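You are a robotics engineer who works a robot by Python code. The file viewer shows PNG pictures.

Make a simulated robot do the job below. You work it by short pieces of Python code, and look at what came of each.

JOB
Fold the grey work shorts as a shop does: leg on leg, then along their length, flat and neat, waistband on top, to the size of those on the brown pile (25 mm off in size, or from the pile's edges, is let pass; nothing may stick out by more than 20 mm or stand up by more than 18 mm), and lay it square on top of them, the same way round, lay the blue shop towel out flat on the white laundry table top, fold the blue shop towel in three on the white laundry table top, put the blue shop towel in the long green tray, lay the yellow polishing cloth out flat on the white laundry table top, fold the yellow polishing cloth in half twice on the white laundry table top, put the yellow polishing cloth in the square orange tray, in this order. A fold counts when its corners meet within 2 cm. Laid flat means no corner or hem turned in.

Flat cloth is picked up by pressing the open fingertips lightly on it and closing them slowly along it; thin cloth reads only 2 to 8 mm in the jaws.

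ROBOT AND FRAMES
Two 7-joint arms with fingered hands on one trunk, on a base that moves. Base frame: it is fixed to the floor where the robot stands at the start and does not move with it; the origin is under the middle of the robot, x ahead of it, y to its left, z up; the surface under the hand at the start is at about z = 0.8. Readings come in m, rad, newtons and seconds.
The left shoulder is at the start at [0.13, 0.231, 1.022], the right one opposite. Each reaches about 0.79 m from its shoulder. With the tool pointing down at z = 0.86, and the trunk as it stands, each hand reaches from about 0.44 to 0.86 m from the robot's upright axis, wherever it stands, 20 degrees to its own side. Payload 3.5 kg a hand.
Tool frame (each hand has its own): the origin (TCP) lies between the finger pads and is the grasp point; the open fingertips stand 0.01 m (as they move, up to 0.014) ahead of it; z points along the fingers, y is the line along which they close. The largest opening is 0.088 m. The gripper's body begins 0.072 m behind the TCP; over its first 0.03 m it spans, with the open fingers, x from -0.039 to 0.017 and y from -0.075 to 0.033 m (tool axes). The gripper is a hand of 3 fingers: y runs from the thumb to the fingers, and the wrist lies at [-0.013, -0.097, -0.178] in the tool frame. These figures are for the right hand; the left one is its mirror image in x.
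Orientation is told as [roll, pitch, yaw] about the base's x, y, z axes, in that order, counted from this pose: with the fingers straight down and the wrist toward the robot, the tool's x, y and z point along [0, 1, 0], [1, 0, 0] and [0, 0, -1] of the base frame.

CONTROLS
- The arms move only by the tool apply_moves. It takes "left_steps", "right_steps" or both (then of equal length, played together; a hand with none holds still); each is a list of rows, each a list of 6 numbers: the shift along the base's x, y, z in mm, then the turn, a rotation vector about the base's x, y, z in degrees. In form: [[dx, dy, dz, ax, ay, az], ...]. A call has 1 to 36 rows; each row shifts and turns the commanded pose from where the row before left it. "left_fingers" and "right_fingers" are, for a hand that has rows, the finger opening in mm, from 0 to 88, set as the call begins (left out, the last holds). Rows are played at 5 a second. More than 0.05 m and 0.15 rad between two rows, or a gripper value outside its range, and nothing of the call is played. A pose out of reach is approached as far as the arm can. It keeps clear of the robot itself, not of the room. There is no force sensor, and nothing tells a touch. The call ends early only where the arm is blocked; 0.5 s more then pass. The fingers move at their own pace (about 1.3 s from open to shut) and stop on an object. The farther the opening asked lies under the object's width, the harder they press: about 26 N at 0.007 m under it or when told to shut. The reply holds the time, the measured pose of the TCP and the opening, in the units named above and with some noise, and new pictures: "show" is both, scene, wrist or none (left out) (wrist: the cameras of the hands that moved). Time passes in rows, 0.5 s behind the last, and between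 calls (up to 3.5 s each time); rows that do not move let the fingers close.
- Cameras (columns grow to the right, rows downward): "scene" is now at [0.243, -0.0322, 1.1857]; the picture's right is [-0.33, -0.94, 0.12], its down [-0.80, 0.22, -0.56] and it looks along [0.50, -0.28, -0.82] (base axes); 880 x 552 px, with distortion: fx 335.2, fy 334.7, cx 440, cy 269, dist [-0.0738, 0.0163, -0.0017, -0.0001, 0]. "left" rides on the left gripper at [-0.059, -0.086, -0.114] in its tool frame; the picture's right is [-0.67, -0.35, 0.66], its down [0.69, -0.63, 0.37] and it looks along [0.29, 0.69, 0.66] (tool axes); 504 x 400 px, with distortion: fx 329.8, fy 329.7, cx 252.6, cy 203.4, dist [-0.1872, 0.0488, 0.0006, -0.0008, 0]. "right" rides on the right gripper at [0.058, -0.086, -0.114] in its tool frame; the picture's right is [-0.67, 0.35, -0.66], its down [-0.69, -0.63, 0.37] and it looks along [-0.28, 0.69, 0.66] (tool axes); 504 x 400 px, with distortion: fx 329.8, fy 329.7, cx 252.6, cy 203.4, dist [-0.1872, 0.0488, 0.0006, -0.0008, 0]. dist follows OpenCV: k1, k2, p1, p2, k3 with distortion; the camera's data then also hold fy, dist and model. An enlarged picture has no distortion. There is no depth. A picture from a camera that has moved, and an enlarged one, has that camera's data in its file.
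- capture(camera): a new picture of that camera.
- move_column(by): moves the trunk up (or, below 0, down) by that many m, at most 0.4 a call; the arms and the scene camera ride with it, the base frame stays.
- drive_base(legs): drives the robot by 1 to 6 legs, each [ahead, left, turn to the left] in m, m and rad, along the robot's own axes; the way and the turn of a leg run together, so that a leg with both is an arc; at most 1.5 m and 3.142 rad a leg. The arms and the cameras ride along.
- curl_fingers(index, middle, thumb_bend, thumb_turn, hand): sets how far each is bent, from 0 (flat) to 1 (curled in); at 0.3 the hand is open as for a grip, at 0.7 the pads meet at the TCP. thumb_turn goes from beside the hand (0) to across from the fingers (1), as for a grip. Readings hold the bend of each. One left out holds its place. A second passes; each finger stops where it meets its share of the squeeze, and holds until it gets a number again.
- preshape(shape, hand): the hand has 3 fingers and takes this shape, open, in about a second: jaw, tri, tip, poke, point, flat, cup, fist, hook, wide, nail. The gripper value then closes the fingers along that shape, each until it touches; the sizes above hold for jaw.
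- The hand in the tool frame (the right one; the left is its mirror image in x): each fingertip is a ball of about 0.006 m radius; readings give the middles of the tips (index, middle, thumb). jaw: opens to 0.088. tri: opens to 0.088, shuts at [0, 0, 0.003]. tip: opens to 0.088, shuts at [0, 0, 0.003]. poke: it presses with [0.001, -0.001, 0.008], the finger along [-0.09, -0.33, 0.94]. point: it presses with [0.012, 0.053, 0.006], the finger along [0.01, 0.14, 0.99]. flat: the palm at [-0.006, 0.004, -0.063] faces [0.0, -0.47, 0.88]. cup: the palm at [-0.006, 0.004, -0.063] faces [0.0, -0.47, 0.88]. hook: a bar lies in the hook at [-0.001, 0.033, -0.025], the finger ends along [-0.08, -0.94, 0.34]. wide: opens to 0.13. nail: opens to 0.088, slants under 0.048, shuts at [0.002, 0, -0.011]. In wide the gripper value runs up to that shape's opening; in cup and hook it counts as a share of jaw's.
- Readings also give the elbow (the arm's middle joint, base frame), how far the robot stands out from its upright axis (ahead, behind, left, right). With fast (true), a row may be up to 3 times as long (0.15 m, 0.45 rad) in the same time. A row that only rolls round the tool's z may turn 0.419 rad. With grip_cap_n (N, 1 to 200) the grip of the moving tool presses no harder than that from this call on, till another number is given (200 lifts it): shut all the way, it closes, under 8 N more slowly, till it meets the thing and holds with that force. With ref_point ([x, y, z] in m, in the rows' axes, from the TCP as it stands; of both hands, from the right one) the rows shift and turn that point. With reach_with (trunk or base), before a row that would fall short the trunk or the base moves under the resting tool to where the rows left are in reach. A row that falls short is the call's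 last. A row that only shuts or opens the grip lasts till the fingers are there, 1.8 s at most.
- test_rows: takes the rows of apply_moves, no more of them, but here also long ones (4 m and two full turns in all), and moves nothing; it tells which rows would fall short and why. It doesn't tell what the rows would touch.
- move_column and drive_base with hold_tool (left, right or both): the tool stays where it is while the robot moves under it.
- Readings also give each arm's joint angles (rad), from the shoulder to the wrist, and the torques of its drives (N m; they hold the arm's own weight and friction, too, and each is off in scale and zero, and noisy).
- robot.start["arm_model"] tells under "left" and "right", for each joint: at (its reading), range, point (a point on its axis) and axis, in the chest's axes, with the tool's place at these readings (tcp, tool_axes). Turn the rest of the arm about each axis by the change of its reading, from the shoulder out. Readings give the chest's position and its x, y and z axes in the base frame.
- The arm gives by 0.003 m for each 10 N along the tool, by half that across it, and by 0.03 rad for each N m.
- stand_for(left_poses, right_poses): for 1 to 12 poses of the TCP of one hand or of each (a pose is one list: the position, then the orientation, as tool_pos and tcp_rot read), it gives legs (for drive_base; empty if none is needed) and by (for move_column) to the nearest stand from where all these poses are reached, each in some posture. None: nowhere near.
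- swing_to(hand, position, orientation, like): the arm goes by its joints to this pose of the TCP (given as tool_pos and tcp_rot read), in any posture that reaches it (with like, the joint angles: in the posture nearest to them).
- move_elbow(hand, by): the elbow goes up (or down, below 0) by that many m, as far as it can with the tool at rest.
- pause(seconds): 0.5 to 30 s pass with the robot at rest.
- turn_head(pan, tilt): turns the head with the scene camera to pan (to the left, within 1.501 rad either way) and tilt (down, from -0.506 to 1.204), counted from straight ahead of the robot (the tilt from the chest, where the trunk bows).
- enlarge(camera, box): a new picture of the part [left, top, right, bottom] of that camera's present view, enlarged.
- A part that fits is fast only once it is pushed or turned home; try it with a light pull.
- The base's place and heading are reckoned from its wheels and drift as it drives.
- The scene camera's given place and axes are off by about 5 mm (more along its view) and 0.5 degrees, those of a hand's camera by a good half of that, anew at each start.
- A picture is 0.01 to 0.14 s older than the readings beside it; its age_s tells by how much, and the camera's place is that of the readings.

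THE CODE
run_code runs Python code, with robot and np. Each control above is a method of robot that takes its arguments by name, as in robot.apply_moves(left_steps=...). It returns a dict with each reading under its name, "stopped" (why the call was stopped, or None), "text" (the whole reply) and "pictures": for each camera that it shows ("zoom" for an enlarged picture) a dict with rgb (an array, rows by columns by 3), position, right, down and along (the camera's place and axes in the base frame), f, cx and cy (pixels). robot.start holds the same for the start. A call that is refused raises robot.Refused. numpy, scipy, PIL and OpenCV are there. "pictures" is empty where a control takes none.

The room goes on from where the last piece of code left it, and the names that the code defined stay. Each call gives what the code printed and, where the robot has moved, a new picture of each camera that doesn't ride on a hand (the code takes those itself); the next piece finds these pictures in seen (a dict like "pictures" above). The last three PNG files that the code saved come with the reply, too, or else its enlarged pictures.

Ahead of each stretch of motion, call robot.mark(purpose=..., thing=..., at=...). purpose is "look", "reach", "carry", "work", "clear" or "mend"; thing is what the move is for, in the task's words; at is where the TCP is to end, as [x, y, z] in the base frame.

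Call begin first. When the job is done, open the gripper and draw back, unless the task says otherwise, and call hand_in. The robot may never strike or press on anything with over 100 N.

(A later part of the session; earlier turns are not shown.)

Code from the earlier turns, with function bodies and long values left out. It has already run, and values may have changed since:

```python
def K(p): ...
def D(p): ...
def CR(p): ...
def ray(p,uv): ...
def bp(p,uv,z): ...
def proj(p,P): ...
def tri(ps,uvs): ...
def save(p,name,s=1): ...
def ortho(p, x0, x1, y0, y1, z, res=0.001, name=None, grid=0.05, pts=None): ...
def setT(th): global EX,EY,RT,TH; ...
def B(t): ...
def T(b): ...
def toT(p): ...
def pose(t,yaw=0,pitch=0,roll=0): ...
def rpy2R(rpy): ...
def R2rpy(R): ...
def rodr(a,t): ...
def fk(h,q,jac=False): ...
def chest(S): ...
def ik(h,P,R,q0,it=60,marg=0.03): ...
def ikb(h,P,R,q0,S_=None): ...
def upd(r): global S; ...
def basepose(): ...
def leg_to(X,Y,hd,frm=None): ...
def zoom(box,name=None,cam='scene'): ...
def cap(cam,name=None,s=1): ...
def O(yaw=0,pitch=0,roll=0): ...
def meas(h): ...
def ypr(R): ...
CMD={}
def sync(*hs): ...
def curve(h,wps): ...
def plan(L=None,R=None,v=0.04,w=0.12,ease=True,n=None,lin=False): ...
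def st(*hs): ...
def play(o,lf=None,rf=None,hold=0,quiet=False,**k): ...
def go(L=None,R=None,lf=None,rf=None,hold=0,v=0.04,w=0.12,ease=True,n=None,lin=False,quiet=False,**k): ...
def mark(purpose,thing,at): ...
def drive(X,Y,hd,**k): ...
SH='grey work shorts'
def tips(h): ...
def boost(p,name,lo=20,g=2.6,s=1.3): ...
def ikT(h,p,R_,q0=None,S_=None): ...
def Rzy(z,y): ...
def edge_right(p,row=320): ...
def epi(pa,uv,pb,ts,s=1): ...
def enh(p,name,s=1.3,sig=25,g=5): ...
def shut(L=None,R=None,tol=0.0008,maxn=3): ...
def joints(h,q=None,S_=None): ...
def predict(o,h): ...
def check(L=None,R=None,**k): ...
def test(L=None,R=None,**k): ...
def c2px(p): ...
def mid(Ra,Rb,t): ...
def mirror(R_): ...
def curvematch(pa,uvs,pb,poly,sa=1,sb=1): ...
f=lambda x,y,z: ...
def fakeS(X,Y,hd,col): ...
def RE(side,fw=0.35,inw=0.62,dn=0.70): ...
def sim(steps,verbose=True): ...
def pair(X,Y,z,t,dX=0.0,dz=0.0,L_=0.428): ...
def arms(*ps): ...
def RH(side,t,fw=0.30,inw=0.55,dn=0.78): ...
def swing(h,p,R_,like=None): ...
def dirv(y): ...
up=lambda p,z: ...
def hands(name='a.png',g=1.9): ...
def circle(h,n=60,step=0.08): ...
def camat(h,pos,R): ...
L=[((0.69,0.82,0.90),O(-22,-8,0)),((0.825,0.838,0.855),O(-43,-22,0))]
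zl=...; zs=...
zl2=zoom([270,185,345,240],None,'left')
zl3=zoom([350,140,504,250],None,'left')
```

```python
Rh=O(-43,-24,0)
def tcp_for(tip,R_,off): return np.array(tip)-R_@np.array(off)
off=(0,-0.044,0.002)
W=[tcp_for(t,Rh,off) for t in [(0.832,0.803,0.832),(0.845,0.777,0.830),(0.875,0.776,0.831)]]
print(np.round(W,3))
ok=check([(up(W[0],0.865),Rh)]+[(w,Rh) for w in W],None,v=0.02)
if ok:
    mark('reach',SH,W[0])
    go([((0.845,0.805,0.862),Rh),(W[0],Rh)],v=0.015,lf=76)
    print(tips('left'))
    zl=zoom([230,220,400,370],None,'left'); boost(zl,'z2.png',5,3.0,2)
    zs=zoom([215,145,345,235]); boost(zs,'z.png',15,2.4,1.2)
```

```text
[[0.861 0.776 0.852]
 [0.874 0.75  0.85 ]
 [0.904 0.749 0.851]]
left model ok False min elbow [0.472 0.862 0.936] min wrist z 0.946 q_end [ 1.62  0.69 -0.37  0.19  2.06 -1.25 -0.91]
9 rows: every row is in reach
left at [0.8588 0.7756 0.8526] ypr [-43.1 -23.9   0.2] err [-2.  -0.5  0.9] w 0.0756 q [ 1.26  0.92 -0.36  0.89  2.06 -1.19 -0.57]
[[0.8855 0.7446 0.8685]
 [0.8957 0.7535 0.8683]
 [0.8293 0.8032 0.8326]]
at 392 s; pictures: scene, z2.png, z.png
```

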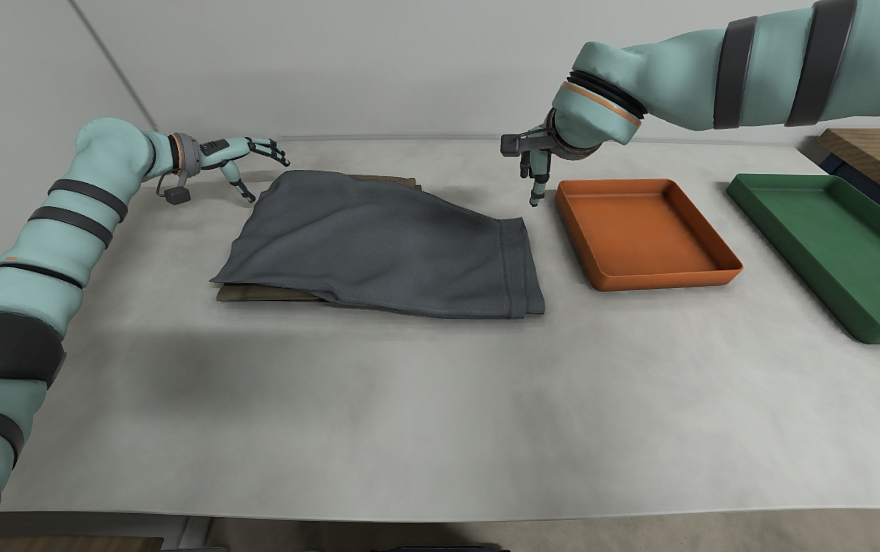

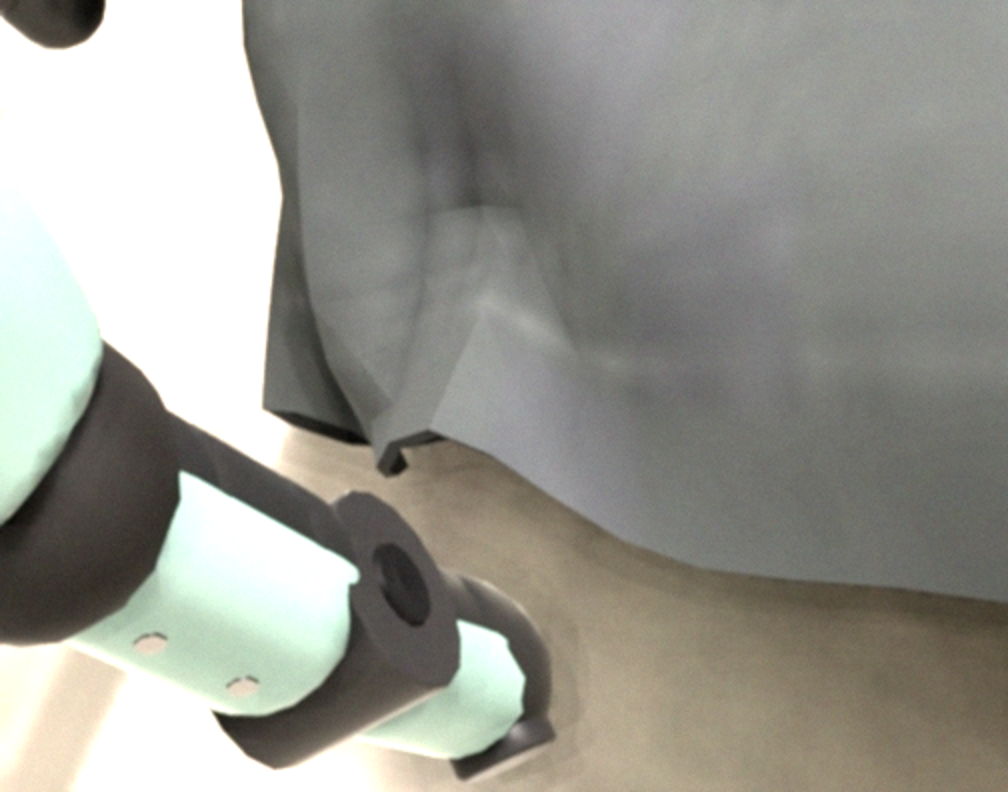

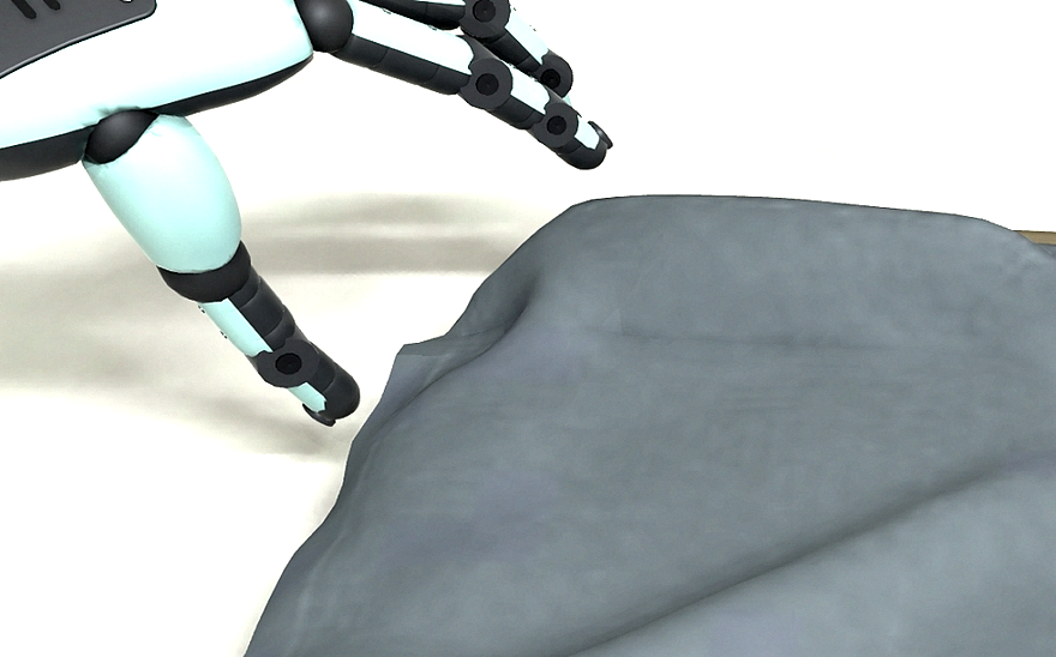

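```python
X,e=tri([zs,zl],[np.array((402,346))/1.2,np.array((430,428))/2]); print('top',X.round(4),np.round(e,1))
th=tips('left')[2]; d=np.array([0.843,0.780,0.8285])-th; print(d)
p0=CMD['left'][0]
mark('work',SH,p0+d)
go([(p0+d*[0.7,0.4,1],Rh),(p0+d,Rh)],v=0.008)
print(tips('left'))
zl=zoom([230,220,400,370],None,'left'); boost(zl,'z2.png',5,3.0,2)
zs=zoom([215,145,345,235]); boost(zs,'z.png',15,2.4,1.2)
```

```text
top [0.8397 0.7876 0.8375] [0.7 1.2]
[ 0.0137 -0.0232 -0.0041]
left at [0.8722 0.7536 0.8484] ypr [-43.2 -23.9   0.3] err [-2.4  0.7  0.8] w 0.0756 q [ 1.31  0.87 -0.39  0.84  2.01 -1.16 -0.58]
[[0.8989 0.7225 0.8643]
 [0.909  0.7314 0.8641]
 [0.8427 0.7812 0.8284]]
at 393 s; pictures: scene, z2.png, z.png
```

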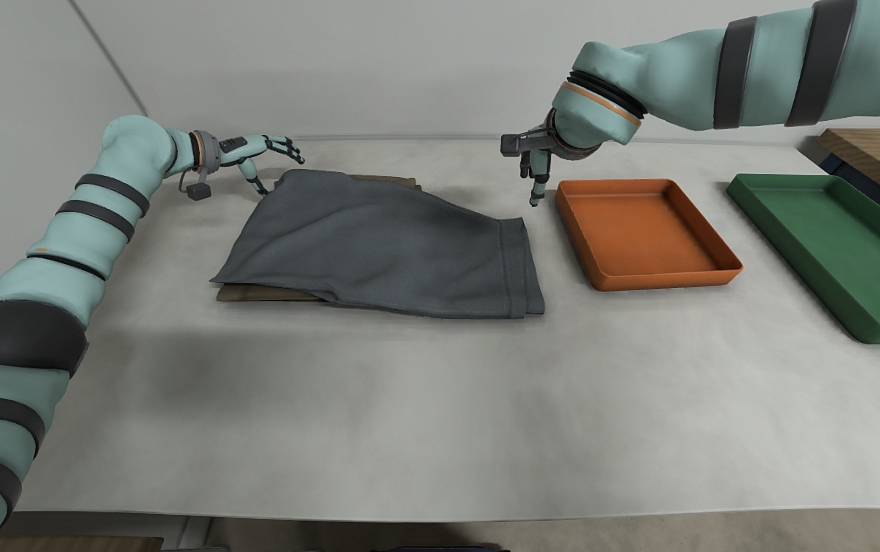

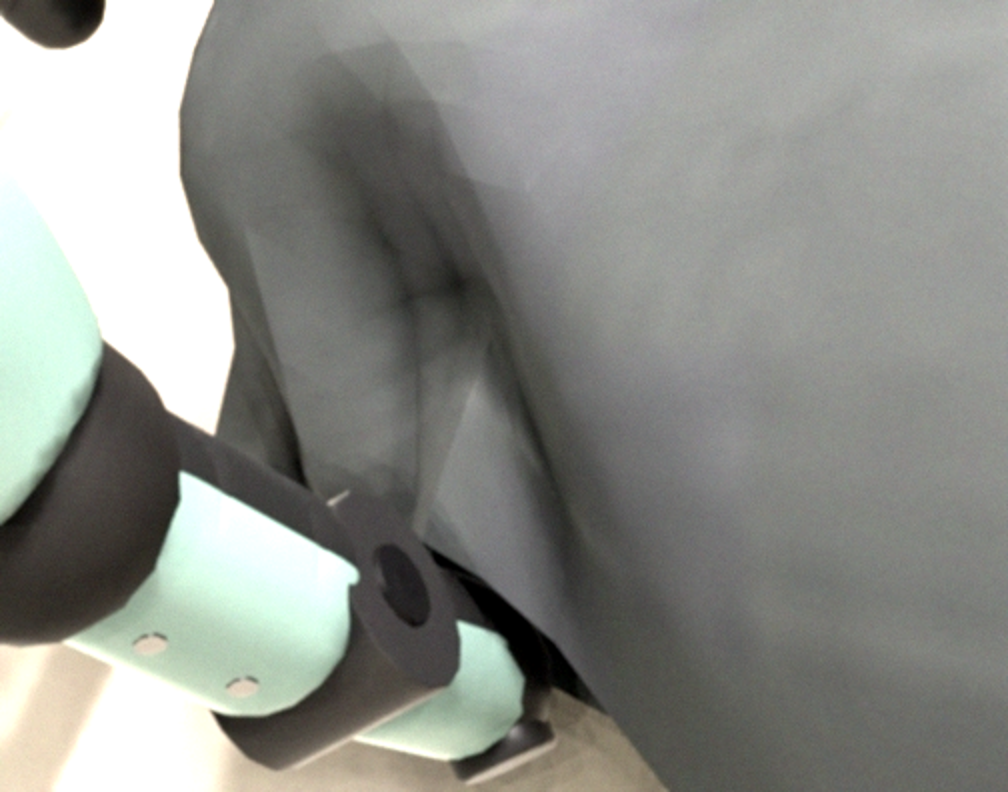

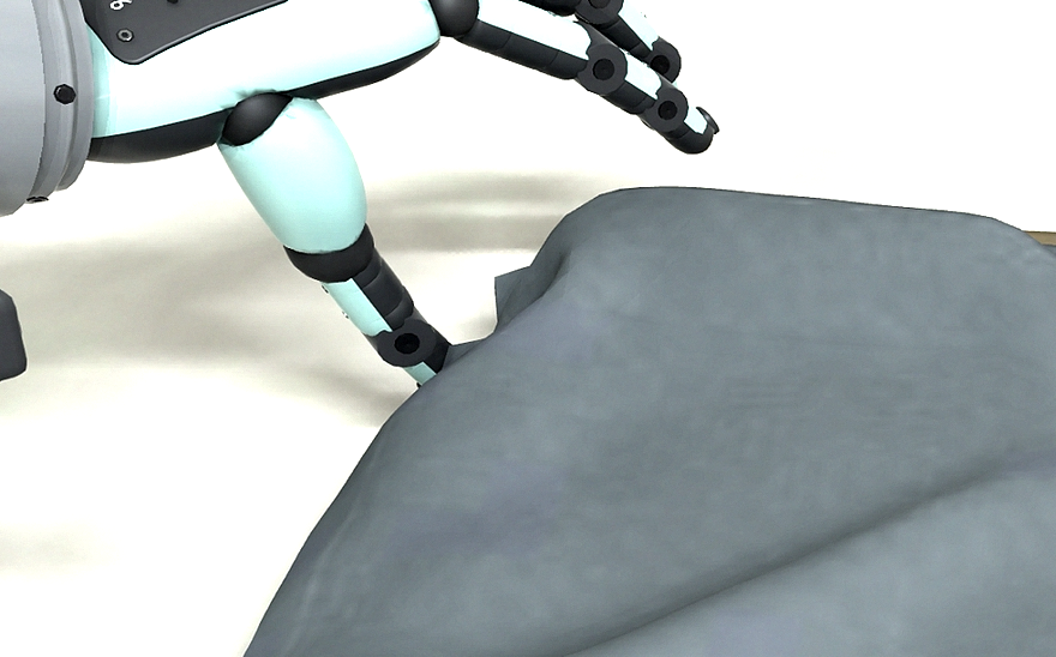

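```python
p0=CMD['left'][0]
R2_=O(-38,-24,0)
tgt=tcp_for((0.874,0.779,0.829),R2_,off)+[0.002,0,0]
if check([(tgt,R2_)],None,v=0.008):
    mark('work',SH,tgt)
    go([(tgt,R2_)],v=0.008)
print(tips('left'))
zl=zoom([200,170,430,370],None,'left'); boost(zl,'z2.png',5,3.0,2)
zs=zoom([195,140,415,310]); boost(zs,'z.png',15,2.4,1.3)
```

```text
left model ok True min elbow [0.481 0.848 0.938] min wrist z 0.944 q_end [ 1.47  0.75 -0.4   0.5   1.97 -1.12 -0.7 ]
6 rows: every row is in reach
left at [0.9042 0.7547 0.8499] ypr [-38.4 -24.2  -0.3] err [-2.8 -0.   1.2] w 0.0756 q [ 1.43  0.78 -0.39  0.6   1.96 -1.12 -0.65]
[[0.9334 0.7261 0.866 ]
 [0.9428 0.7357 0.8656]
 [0.8726 0.7797 0.8297]]
at 395 s; pictures: scene, z2.png, z.png
```

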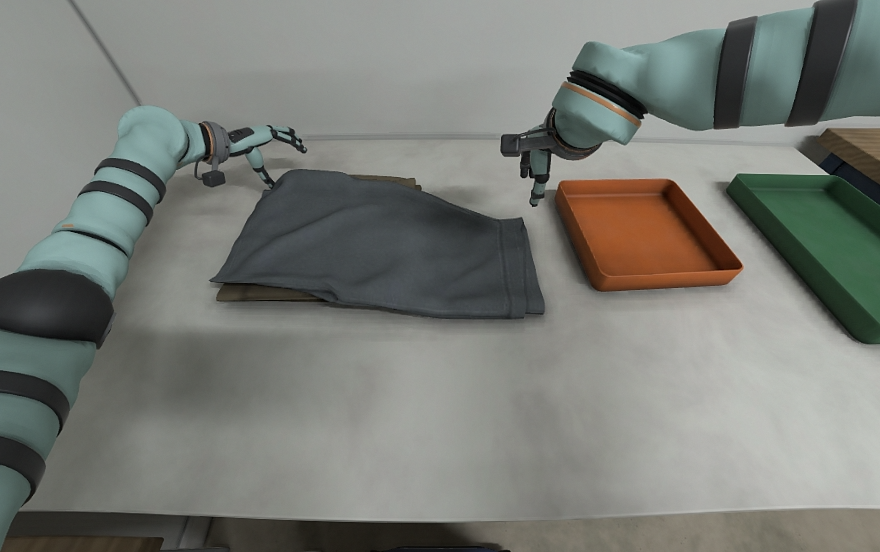

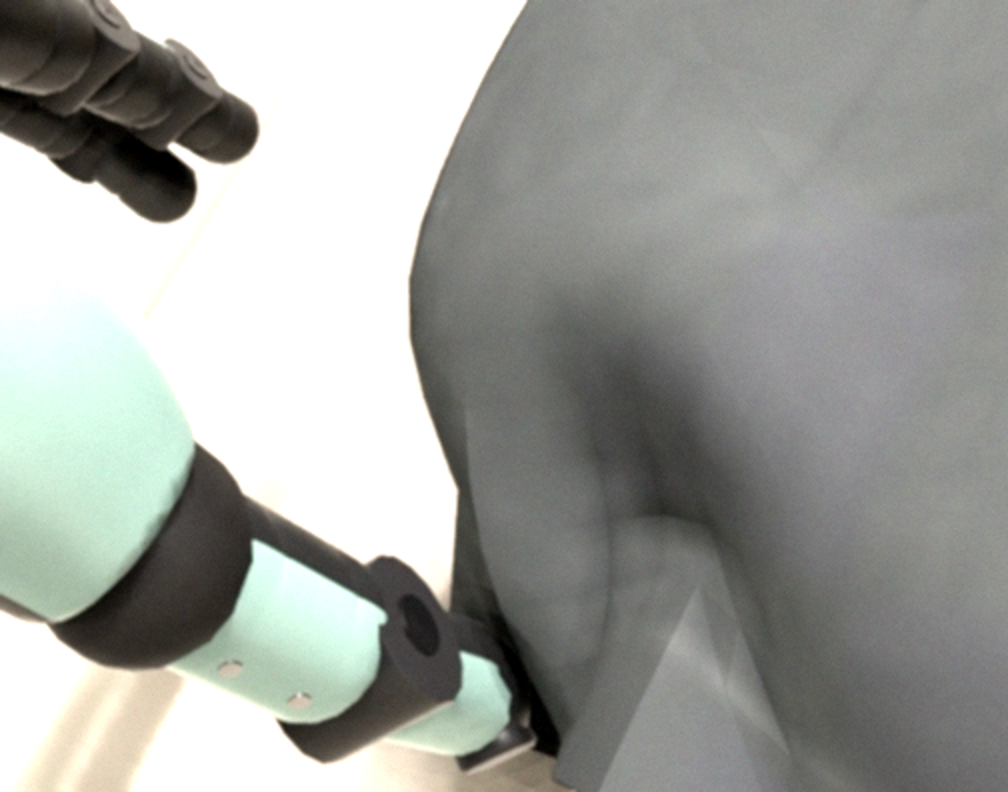

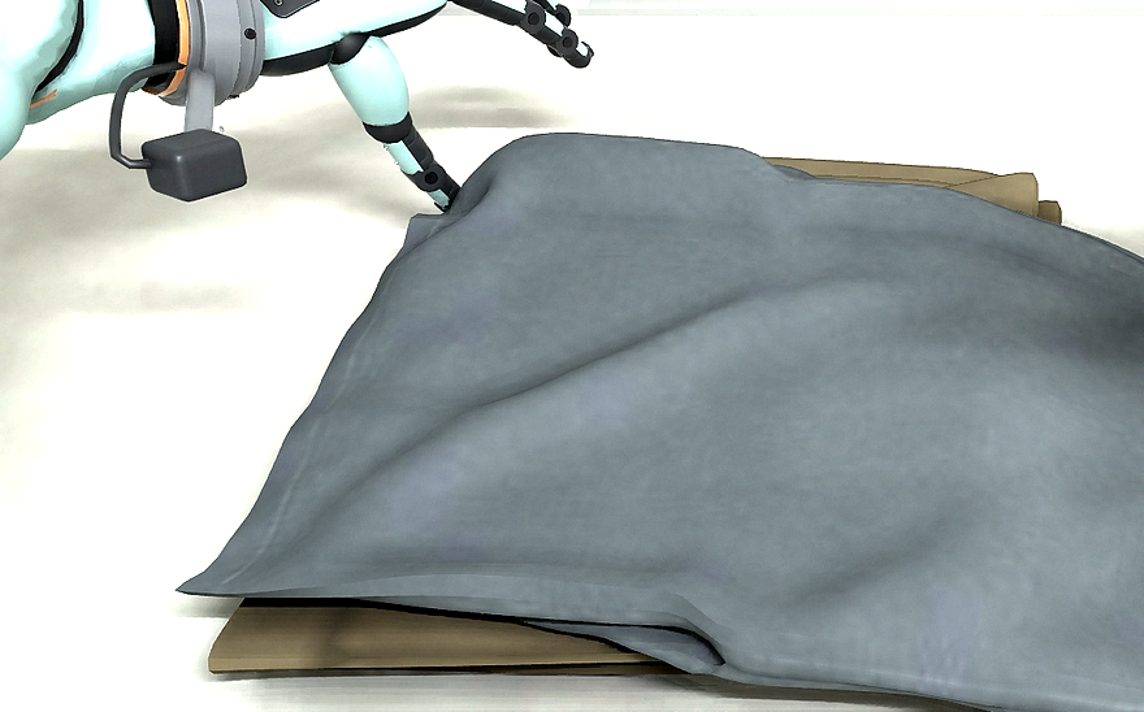

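```python
R3=O(-20,-18,0)
L=[((0.895,0.762,0.875),O(-32,-22,0)),((0.85,0.735,0.878),R3),((0.838,0.725,0.85),R3),((0.858,0.726,0.8395),R3),((0.89,0.728,0.836),R3),((0.92,0.73,0.836),O(-18,-20,0)),((0.925,0.74,0.87),O(-15,-20,0))]
vv=[0.02,0.015,0.012,0.012,0.012,0.012,0.025]
if check(L,None,v=vv):
    mark('work',SH,(0.92,0.73,0.836))
    go(L,v=vv,lf=4)
l=cap('left'); boost(l,'z2.png',5,1.8,2)
zs=zoom([195,140,415,310]); boost(zs,'z.png',15,2.4,1.3)
```

```text
left model ok True min elbow [0.46  0.881 0.944] min wrist z 0.94 q_end [ 1.48  0.83 -0.69  0.84  1.42 -0.86  0.17]
18 rows: every row is in reach
left at [0.9222 0.7388 0.8717] ypr [-15.2 -20.1  -0.3] err [-2.8 -1.2  1.7] w 0.003 q [ 1.47  0.86 -0.69  0.91  1.42 -0.88  0.21]
at 400 s; pictures: scene, z2.png, z.png
```

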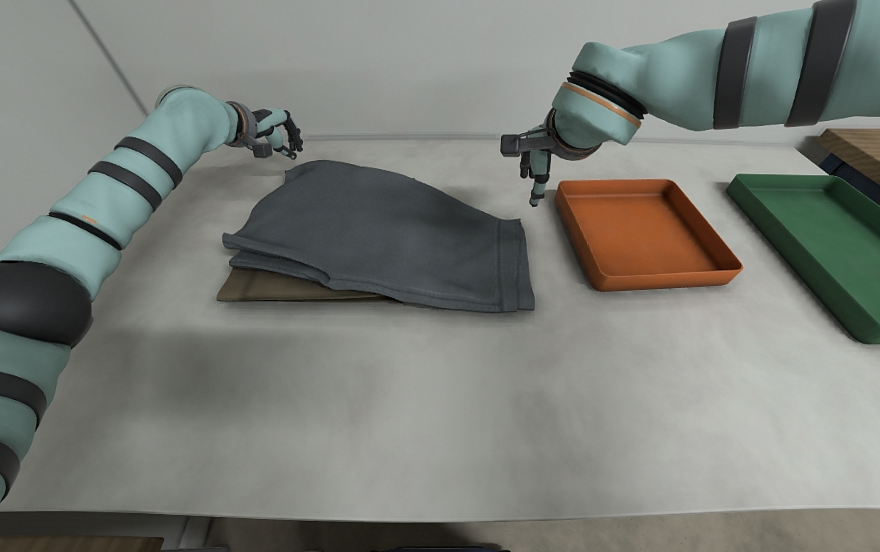

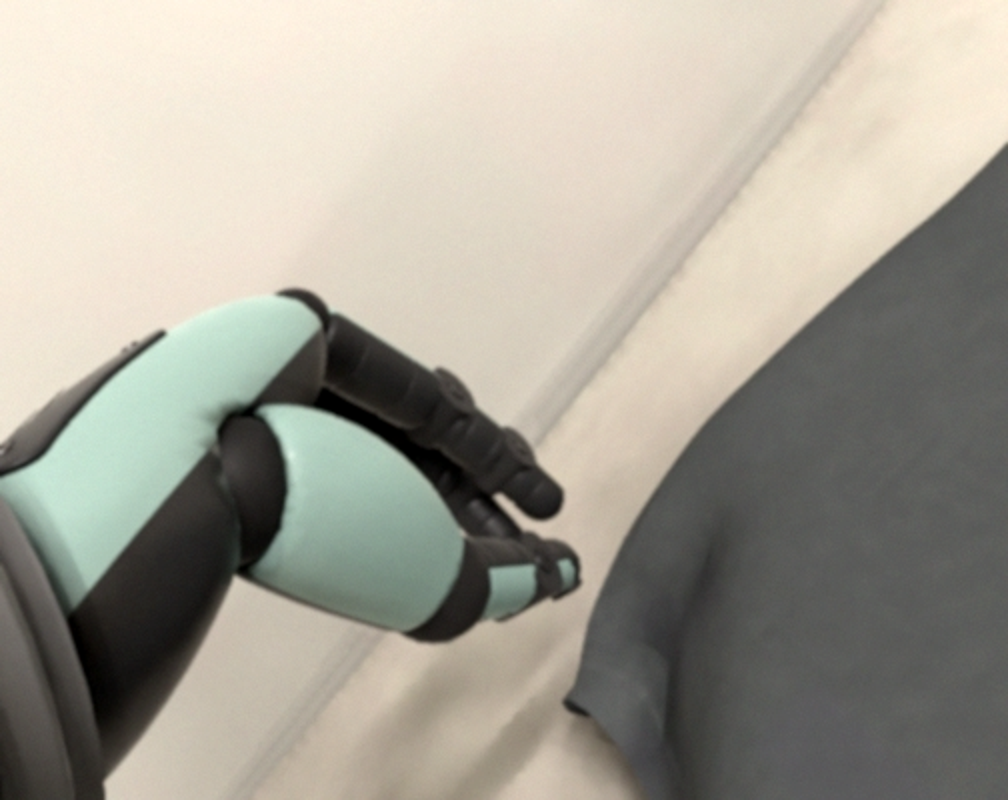

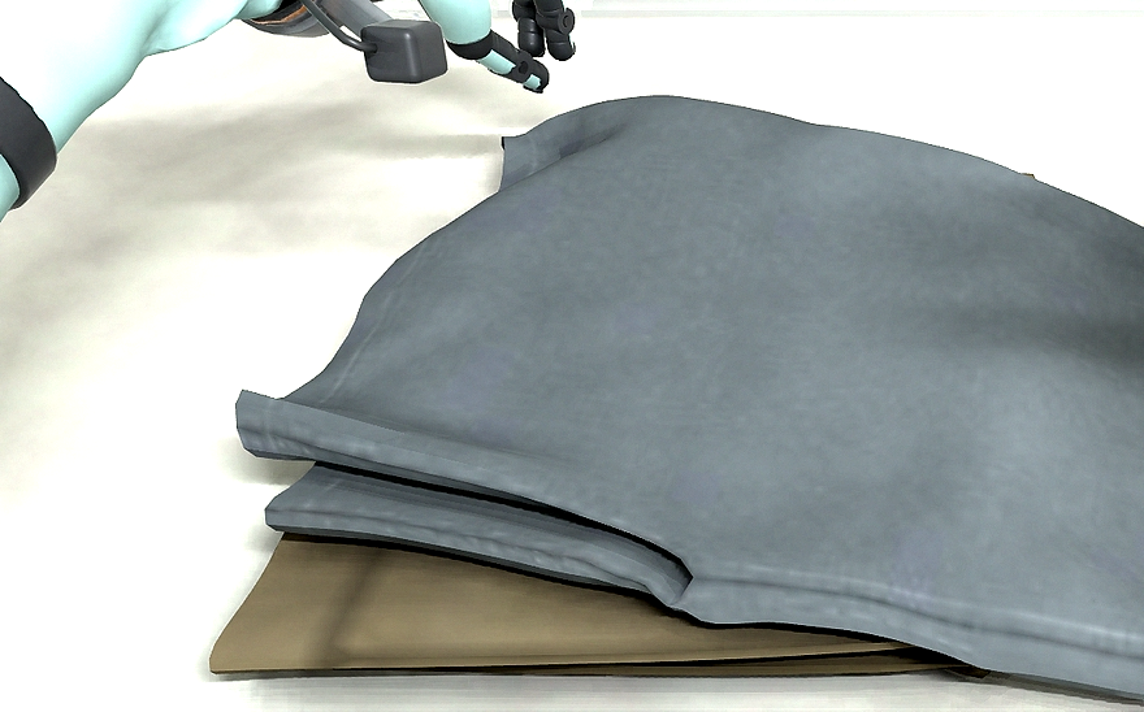

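```python
ps=cap('scene'); ortho(ps,0.53,1.0,0.22,0.87,0.835,0.0007,'o.png')
z=zoom([200,130,580,330]); boost(z,'z.png',15,2.2,1.3)
l=cap('left');r=cap('right')
boost({'rgb':np.hstack([l['rgb'],r['rgb']])},'a.png',5,1.8,1.5)
```

```text
at 400 s; pictures: o.png, z.png, a.png
```

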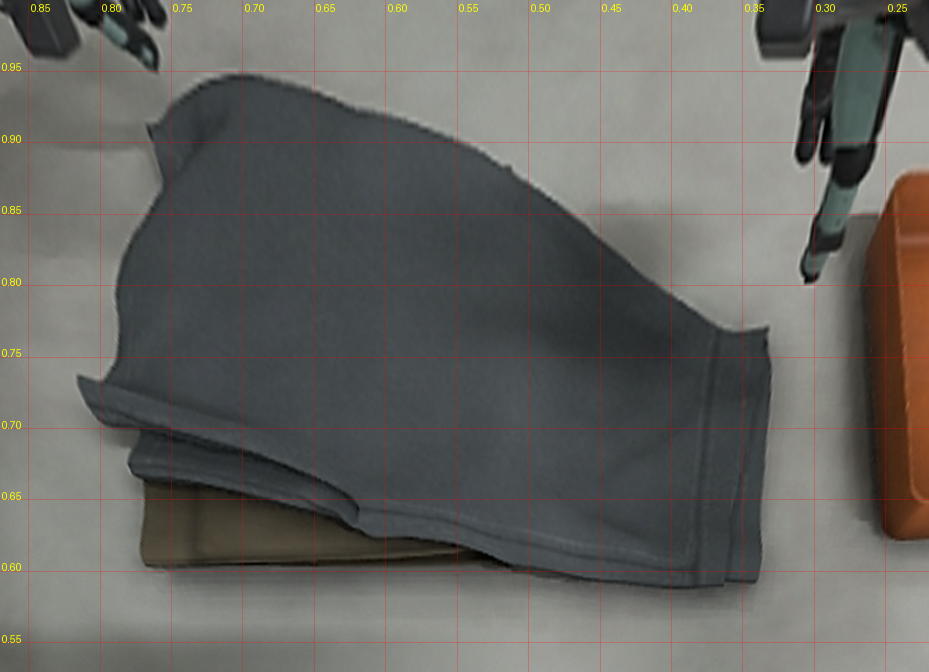

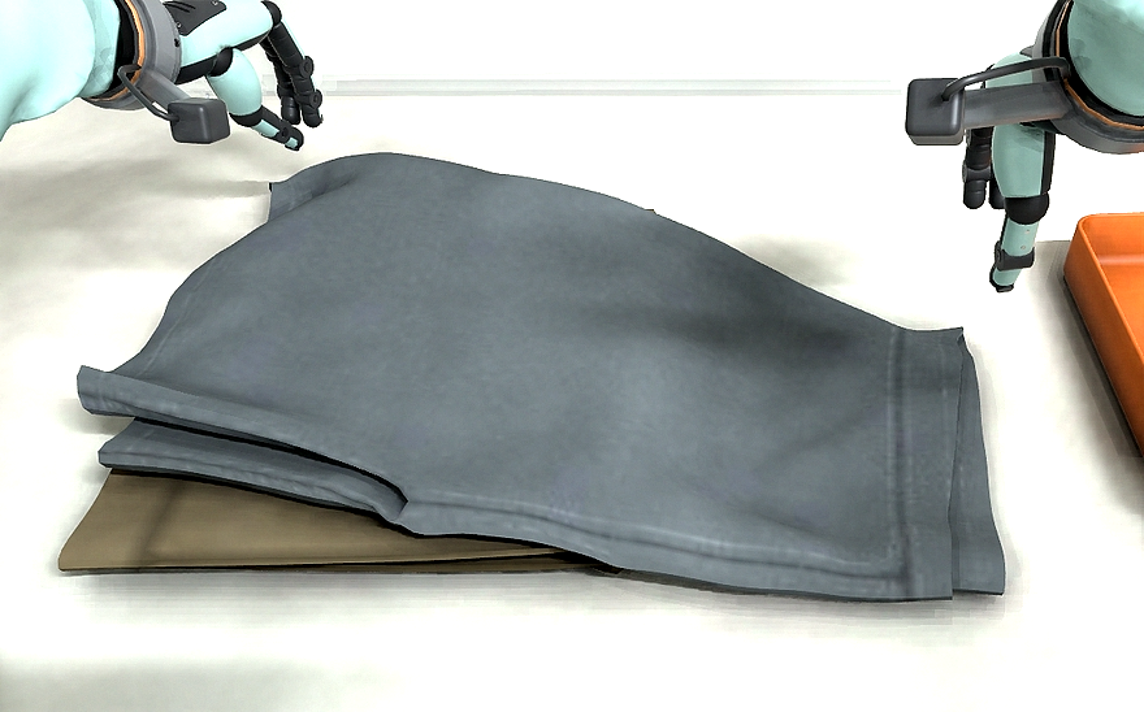

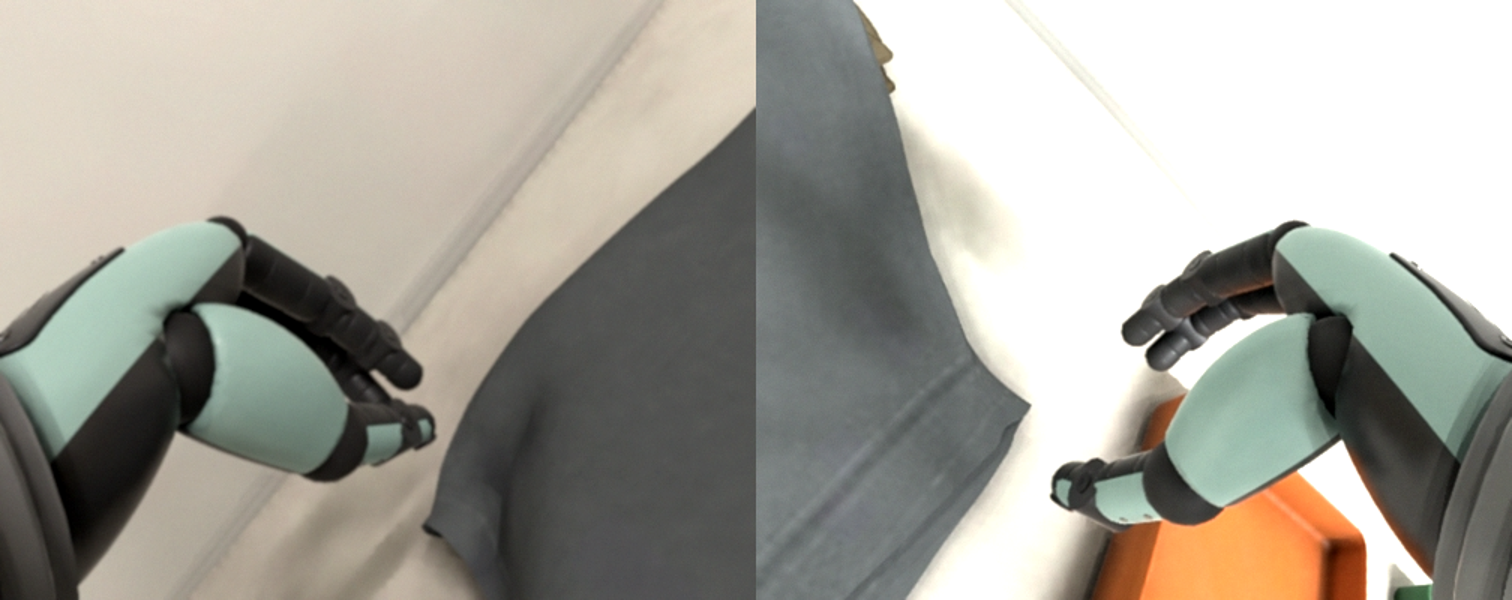

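```python
L=[((0.86,0.79,0.91),O(-14,-16,0)),((0.75,0.82,0.915),O(-12,-14,0)),((0.67,0.805,0.895),O(-10,-18,0))]
if check(L,None,v=0.04):
    mark('mend',SH,(0.67,0.805,0.895))
    go(L,v=0.04,lf=40)
    zl=zoom([240,60,504,300],None,'left'); boost(zl,'z2.png',10,2.4,2)
    zs=zoom([205,205,345,305]); boost(zs,'z.png',15,2.4,1.3)
```

```text
left model ok True min elbow [0.499 0.829 0.97 ] min wrist z 0.974 q_end [ 0.76  1.82 -0.48  2.11  1.24 -0.71  1.06]
9 rows: every row is in reach
left at [0.6671 0.8069 0.8976] ypr [-10.  -18.1   0.1] err [-2.9  1.9  2.6] w 0.0368 q [ 0.81  1.88 -0.55  2.13  1.23 -0.66  1.08]
at 402 s; pictures: scene, z2.png, z.png
```

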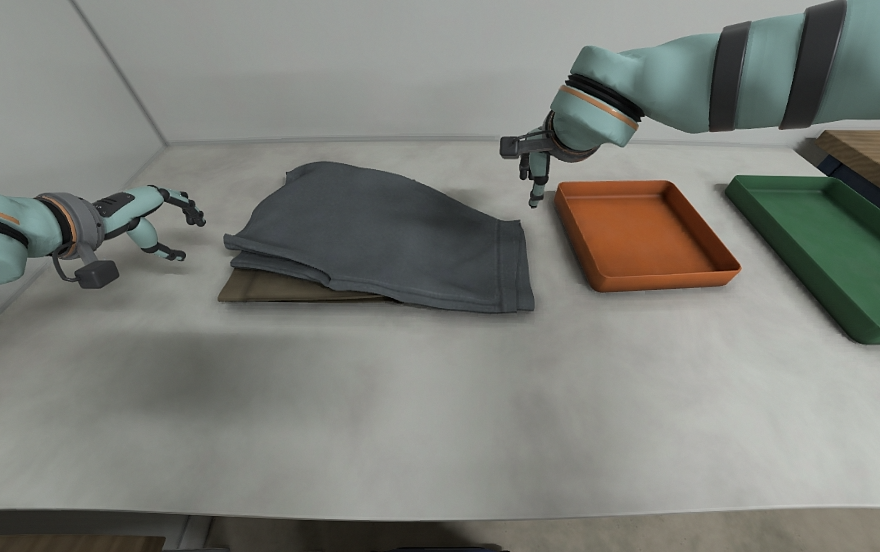

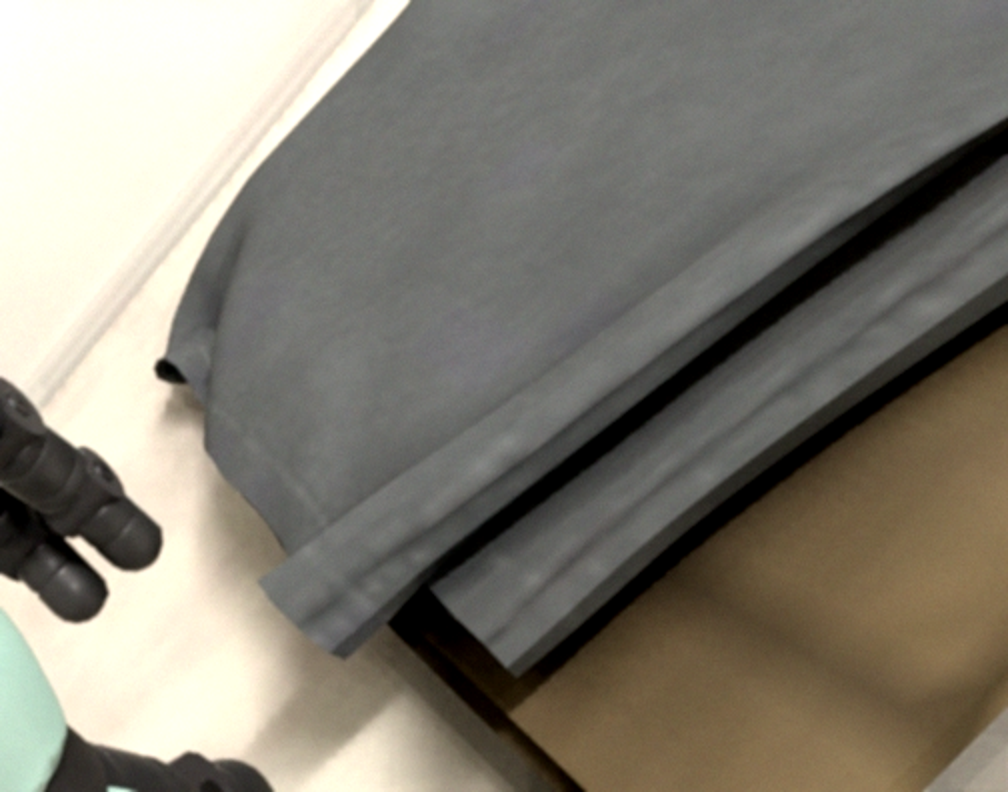

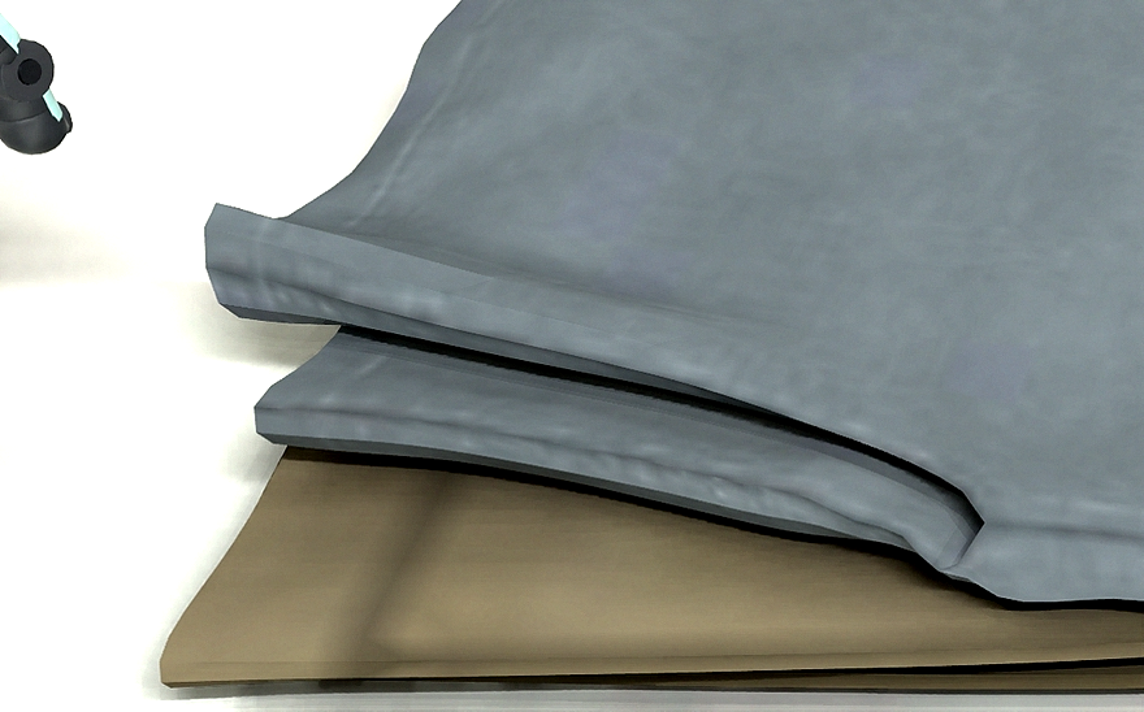

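```python
for n,a,b in [('ridge',(217,204),(258,583)),('seam',(207,266),(306,634)),('edge',(220,302),(332,655)),('low',(240,317),(346,658)),('l1 seam',(255,408),(487,645)),('l1 edge',(257,432),(510,668)),('mid',(425,48),(205,445))]:
    X,e=tri([zs,zl],[np.array(a)/1.3,np.array(b)/2]); print(n,X.round(4),np.round(e,1))
```

```text
ridge [0.7143 0.7943 0.8567] [0.2 0.1]
seam [0.7025 0.7954 0.8481] [3.5 2.3]
edge [0.6996 0.7952 0.8407] [1.4 0.9]
low [0.7008 0.7941 0.8355] [0.5 0.3]
l1 seam [0.6659 0.7715 0.8448] [0.5 0.4]
l1 edge [0.663  0.772  0.8404] [0.2 0.1]
mid [0.7807 0.7792 0.8502] [16.3  8. ]
at 402 s; pictures: none, as the robot has not moved
```

```python
L=[((0.697,0.788,0.878),O(-6,-12,0)),((0.706,0.782,0.849),O(-4,-8,0))]
if check(L,None,v=[0.02,0.012]):
    mark('mend',SH,(0.706,0.782,0.849))
    go(L,v=[0.02,0.012])
    print(tips('left'))
    zl=zoom([200,180,400,380],None,'left'); boost(zl,'z2.png',10,2.4,2)
    zs=zoom([185,185,325,285]); boost(zs,'z.png',15,2.4,1.3)
```

```text
left model ok True min elbow [0.354 0.972 1.003] min wrist z 0.973 q_end [ 1.04  1.46 -0.65  1.95  1.34 -1.18  1.14]
6 rows: every row is in reach
left at [0.7028 0.7821 0.849 ] ypr [-4.4 -8.3 -0.1] err [-3.2  0.1  0. ] w 0.0368 q [ 1.02  1.5  -0.64  1.99  1.33 -1.16  1.15]
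[[0.7271 0.7756 0.8484]
 [0.7298 0.7888 0.8495]
 [0.6766 0.7847 0.8422]]
at 404 s; pictures: scene, z2.png, z.png
```

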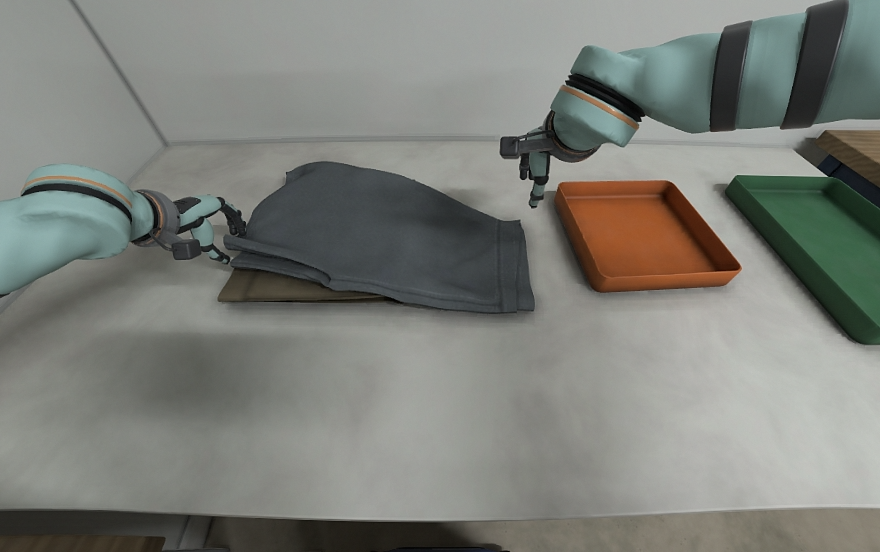

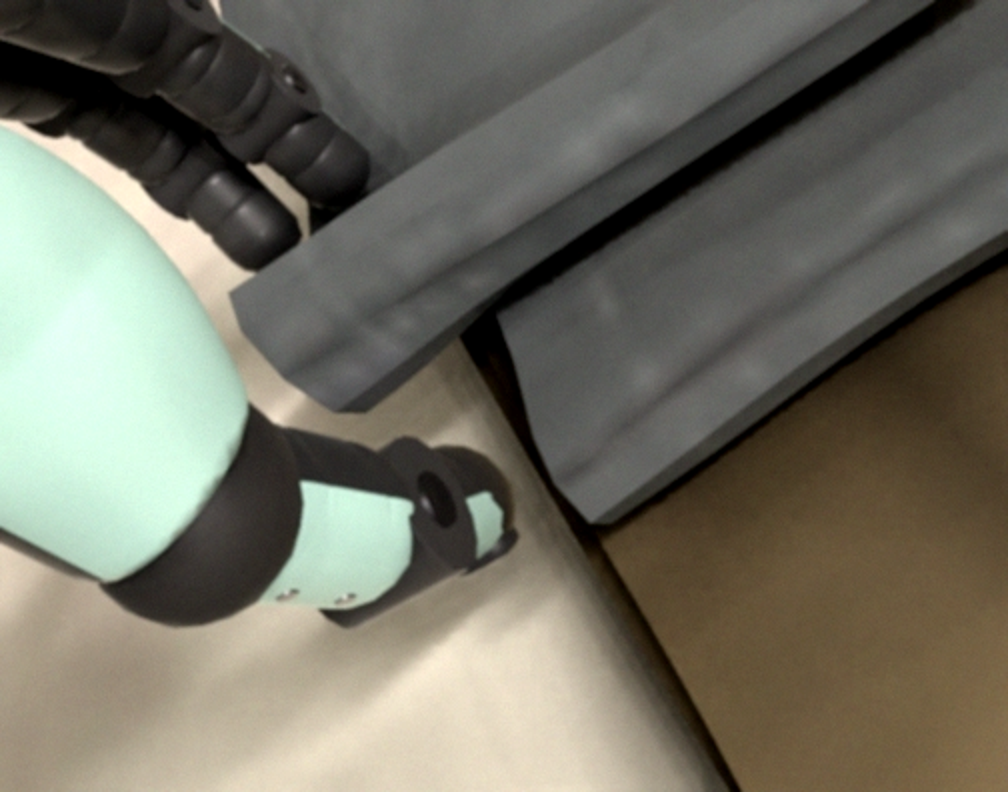

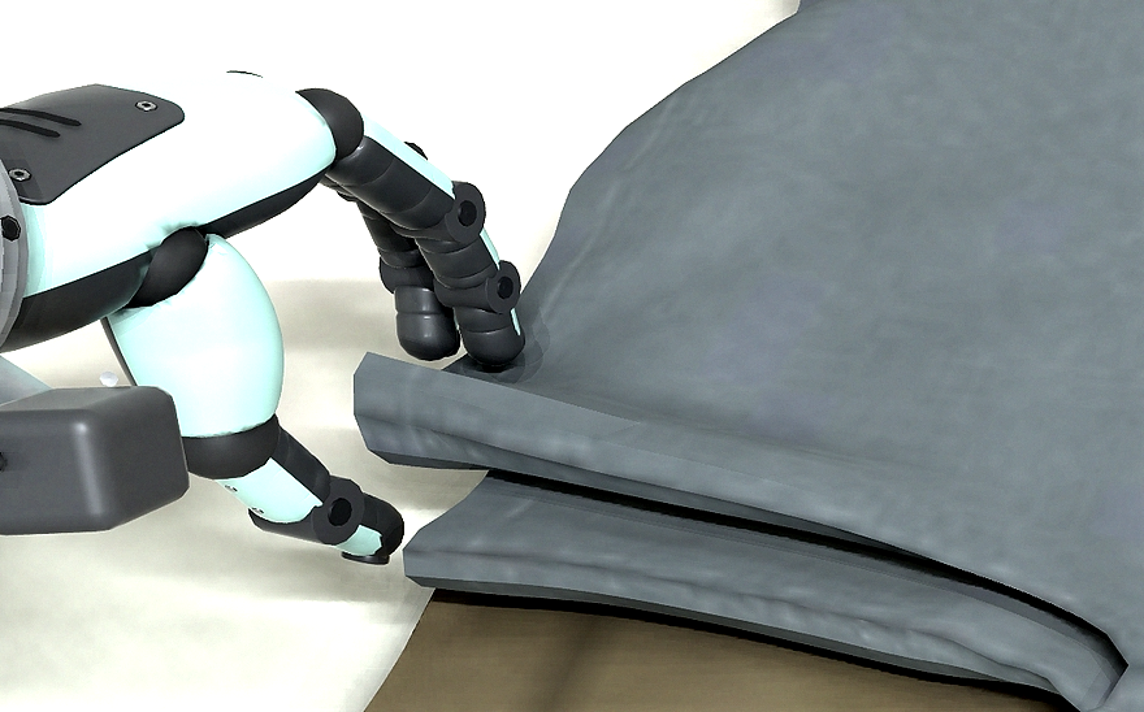

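```python
go(L=[((0.706,0.780,0.849),O(-4,-8,0))],lf=0,quiet=True)
shut(L=1)
mark('mend',SH,(0.671,0.772,0.856))
go(L=[((0.695,0.779,0.856),O(-4,-10,0)),((0.671,0.772,0.857),O(-4,-18,0))],v=0.01)
zl=zoom([200,120,460,350],None,'left'); boost(zl,'z2.png',10,2.4,2)
zs=zoom([195,140,415,310]); boost(zs,'z.png',15,2.4,1.3)
```

```text
left at [0.7022 0.7806 0.8505] ypr [-4.4 -8.4 -0.1] err [-3.8  0.6  1.5] w 0.0 q [ 1.02  1.5  -0.64  1.99  1.33 -1.16  1.15]
[[[-0.0061, 0.0019, 0.0023], [0.0092, 0.0045, 0.0026], [0.0, -0.0109, 0.0046]]]
left at [0.6672 0.772  0.8577] ypr [ -4.4 -18.   -0.1] err [-3.8  0.   0.7] w 0.0 q [ 0.82  1.64 -0.55  2.22  1.01 -1.01  1.41]
at 407 s; pictures: scene, z2.png, z.png
```

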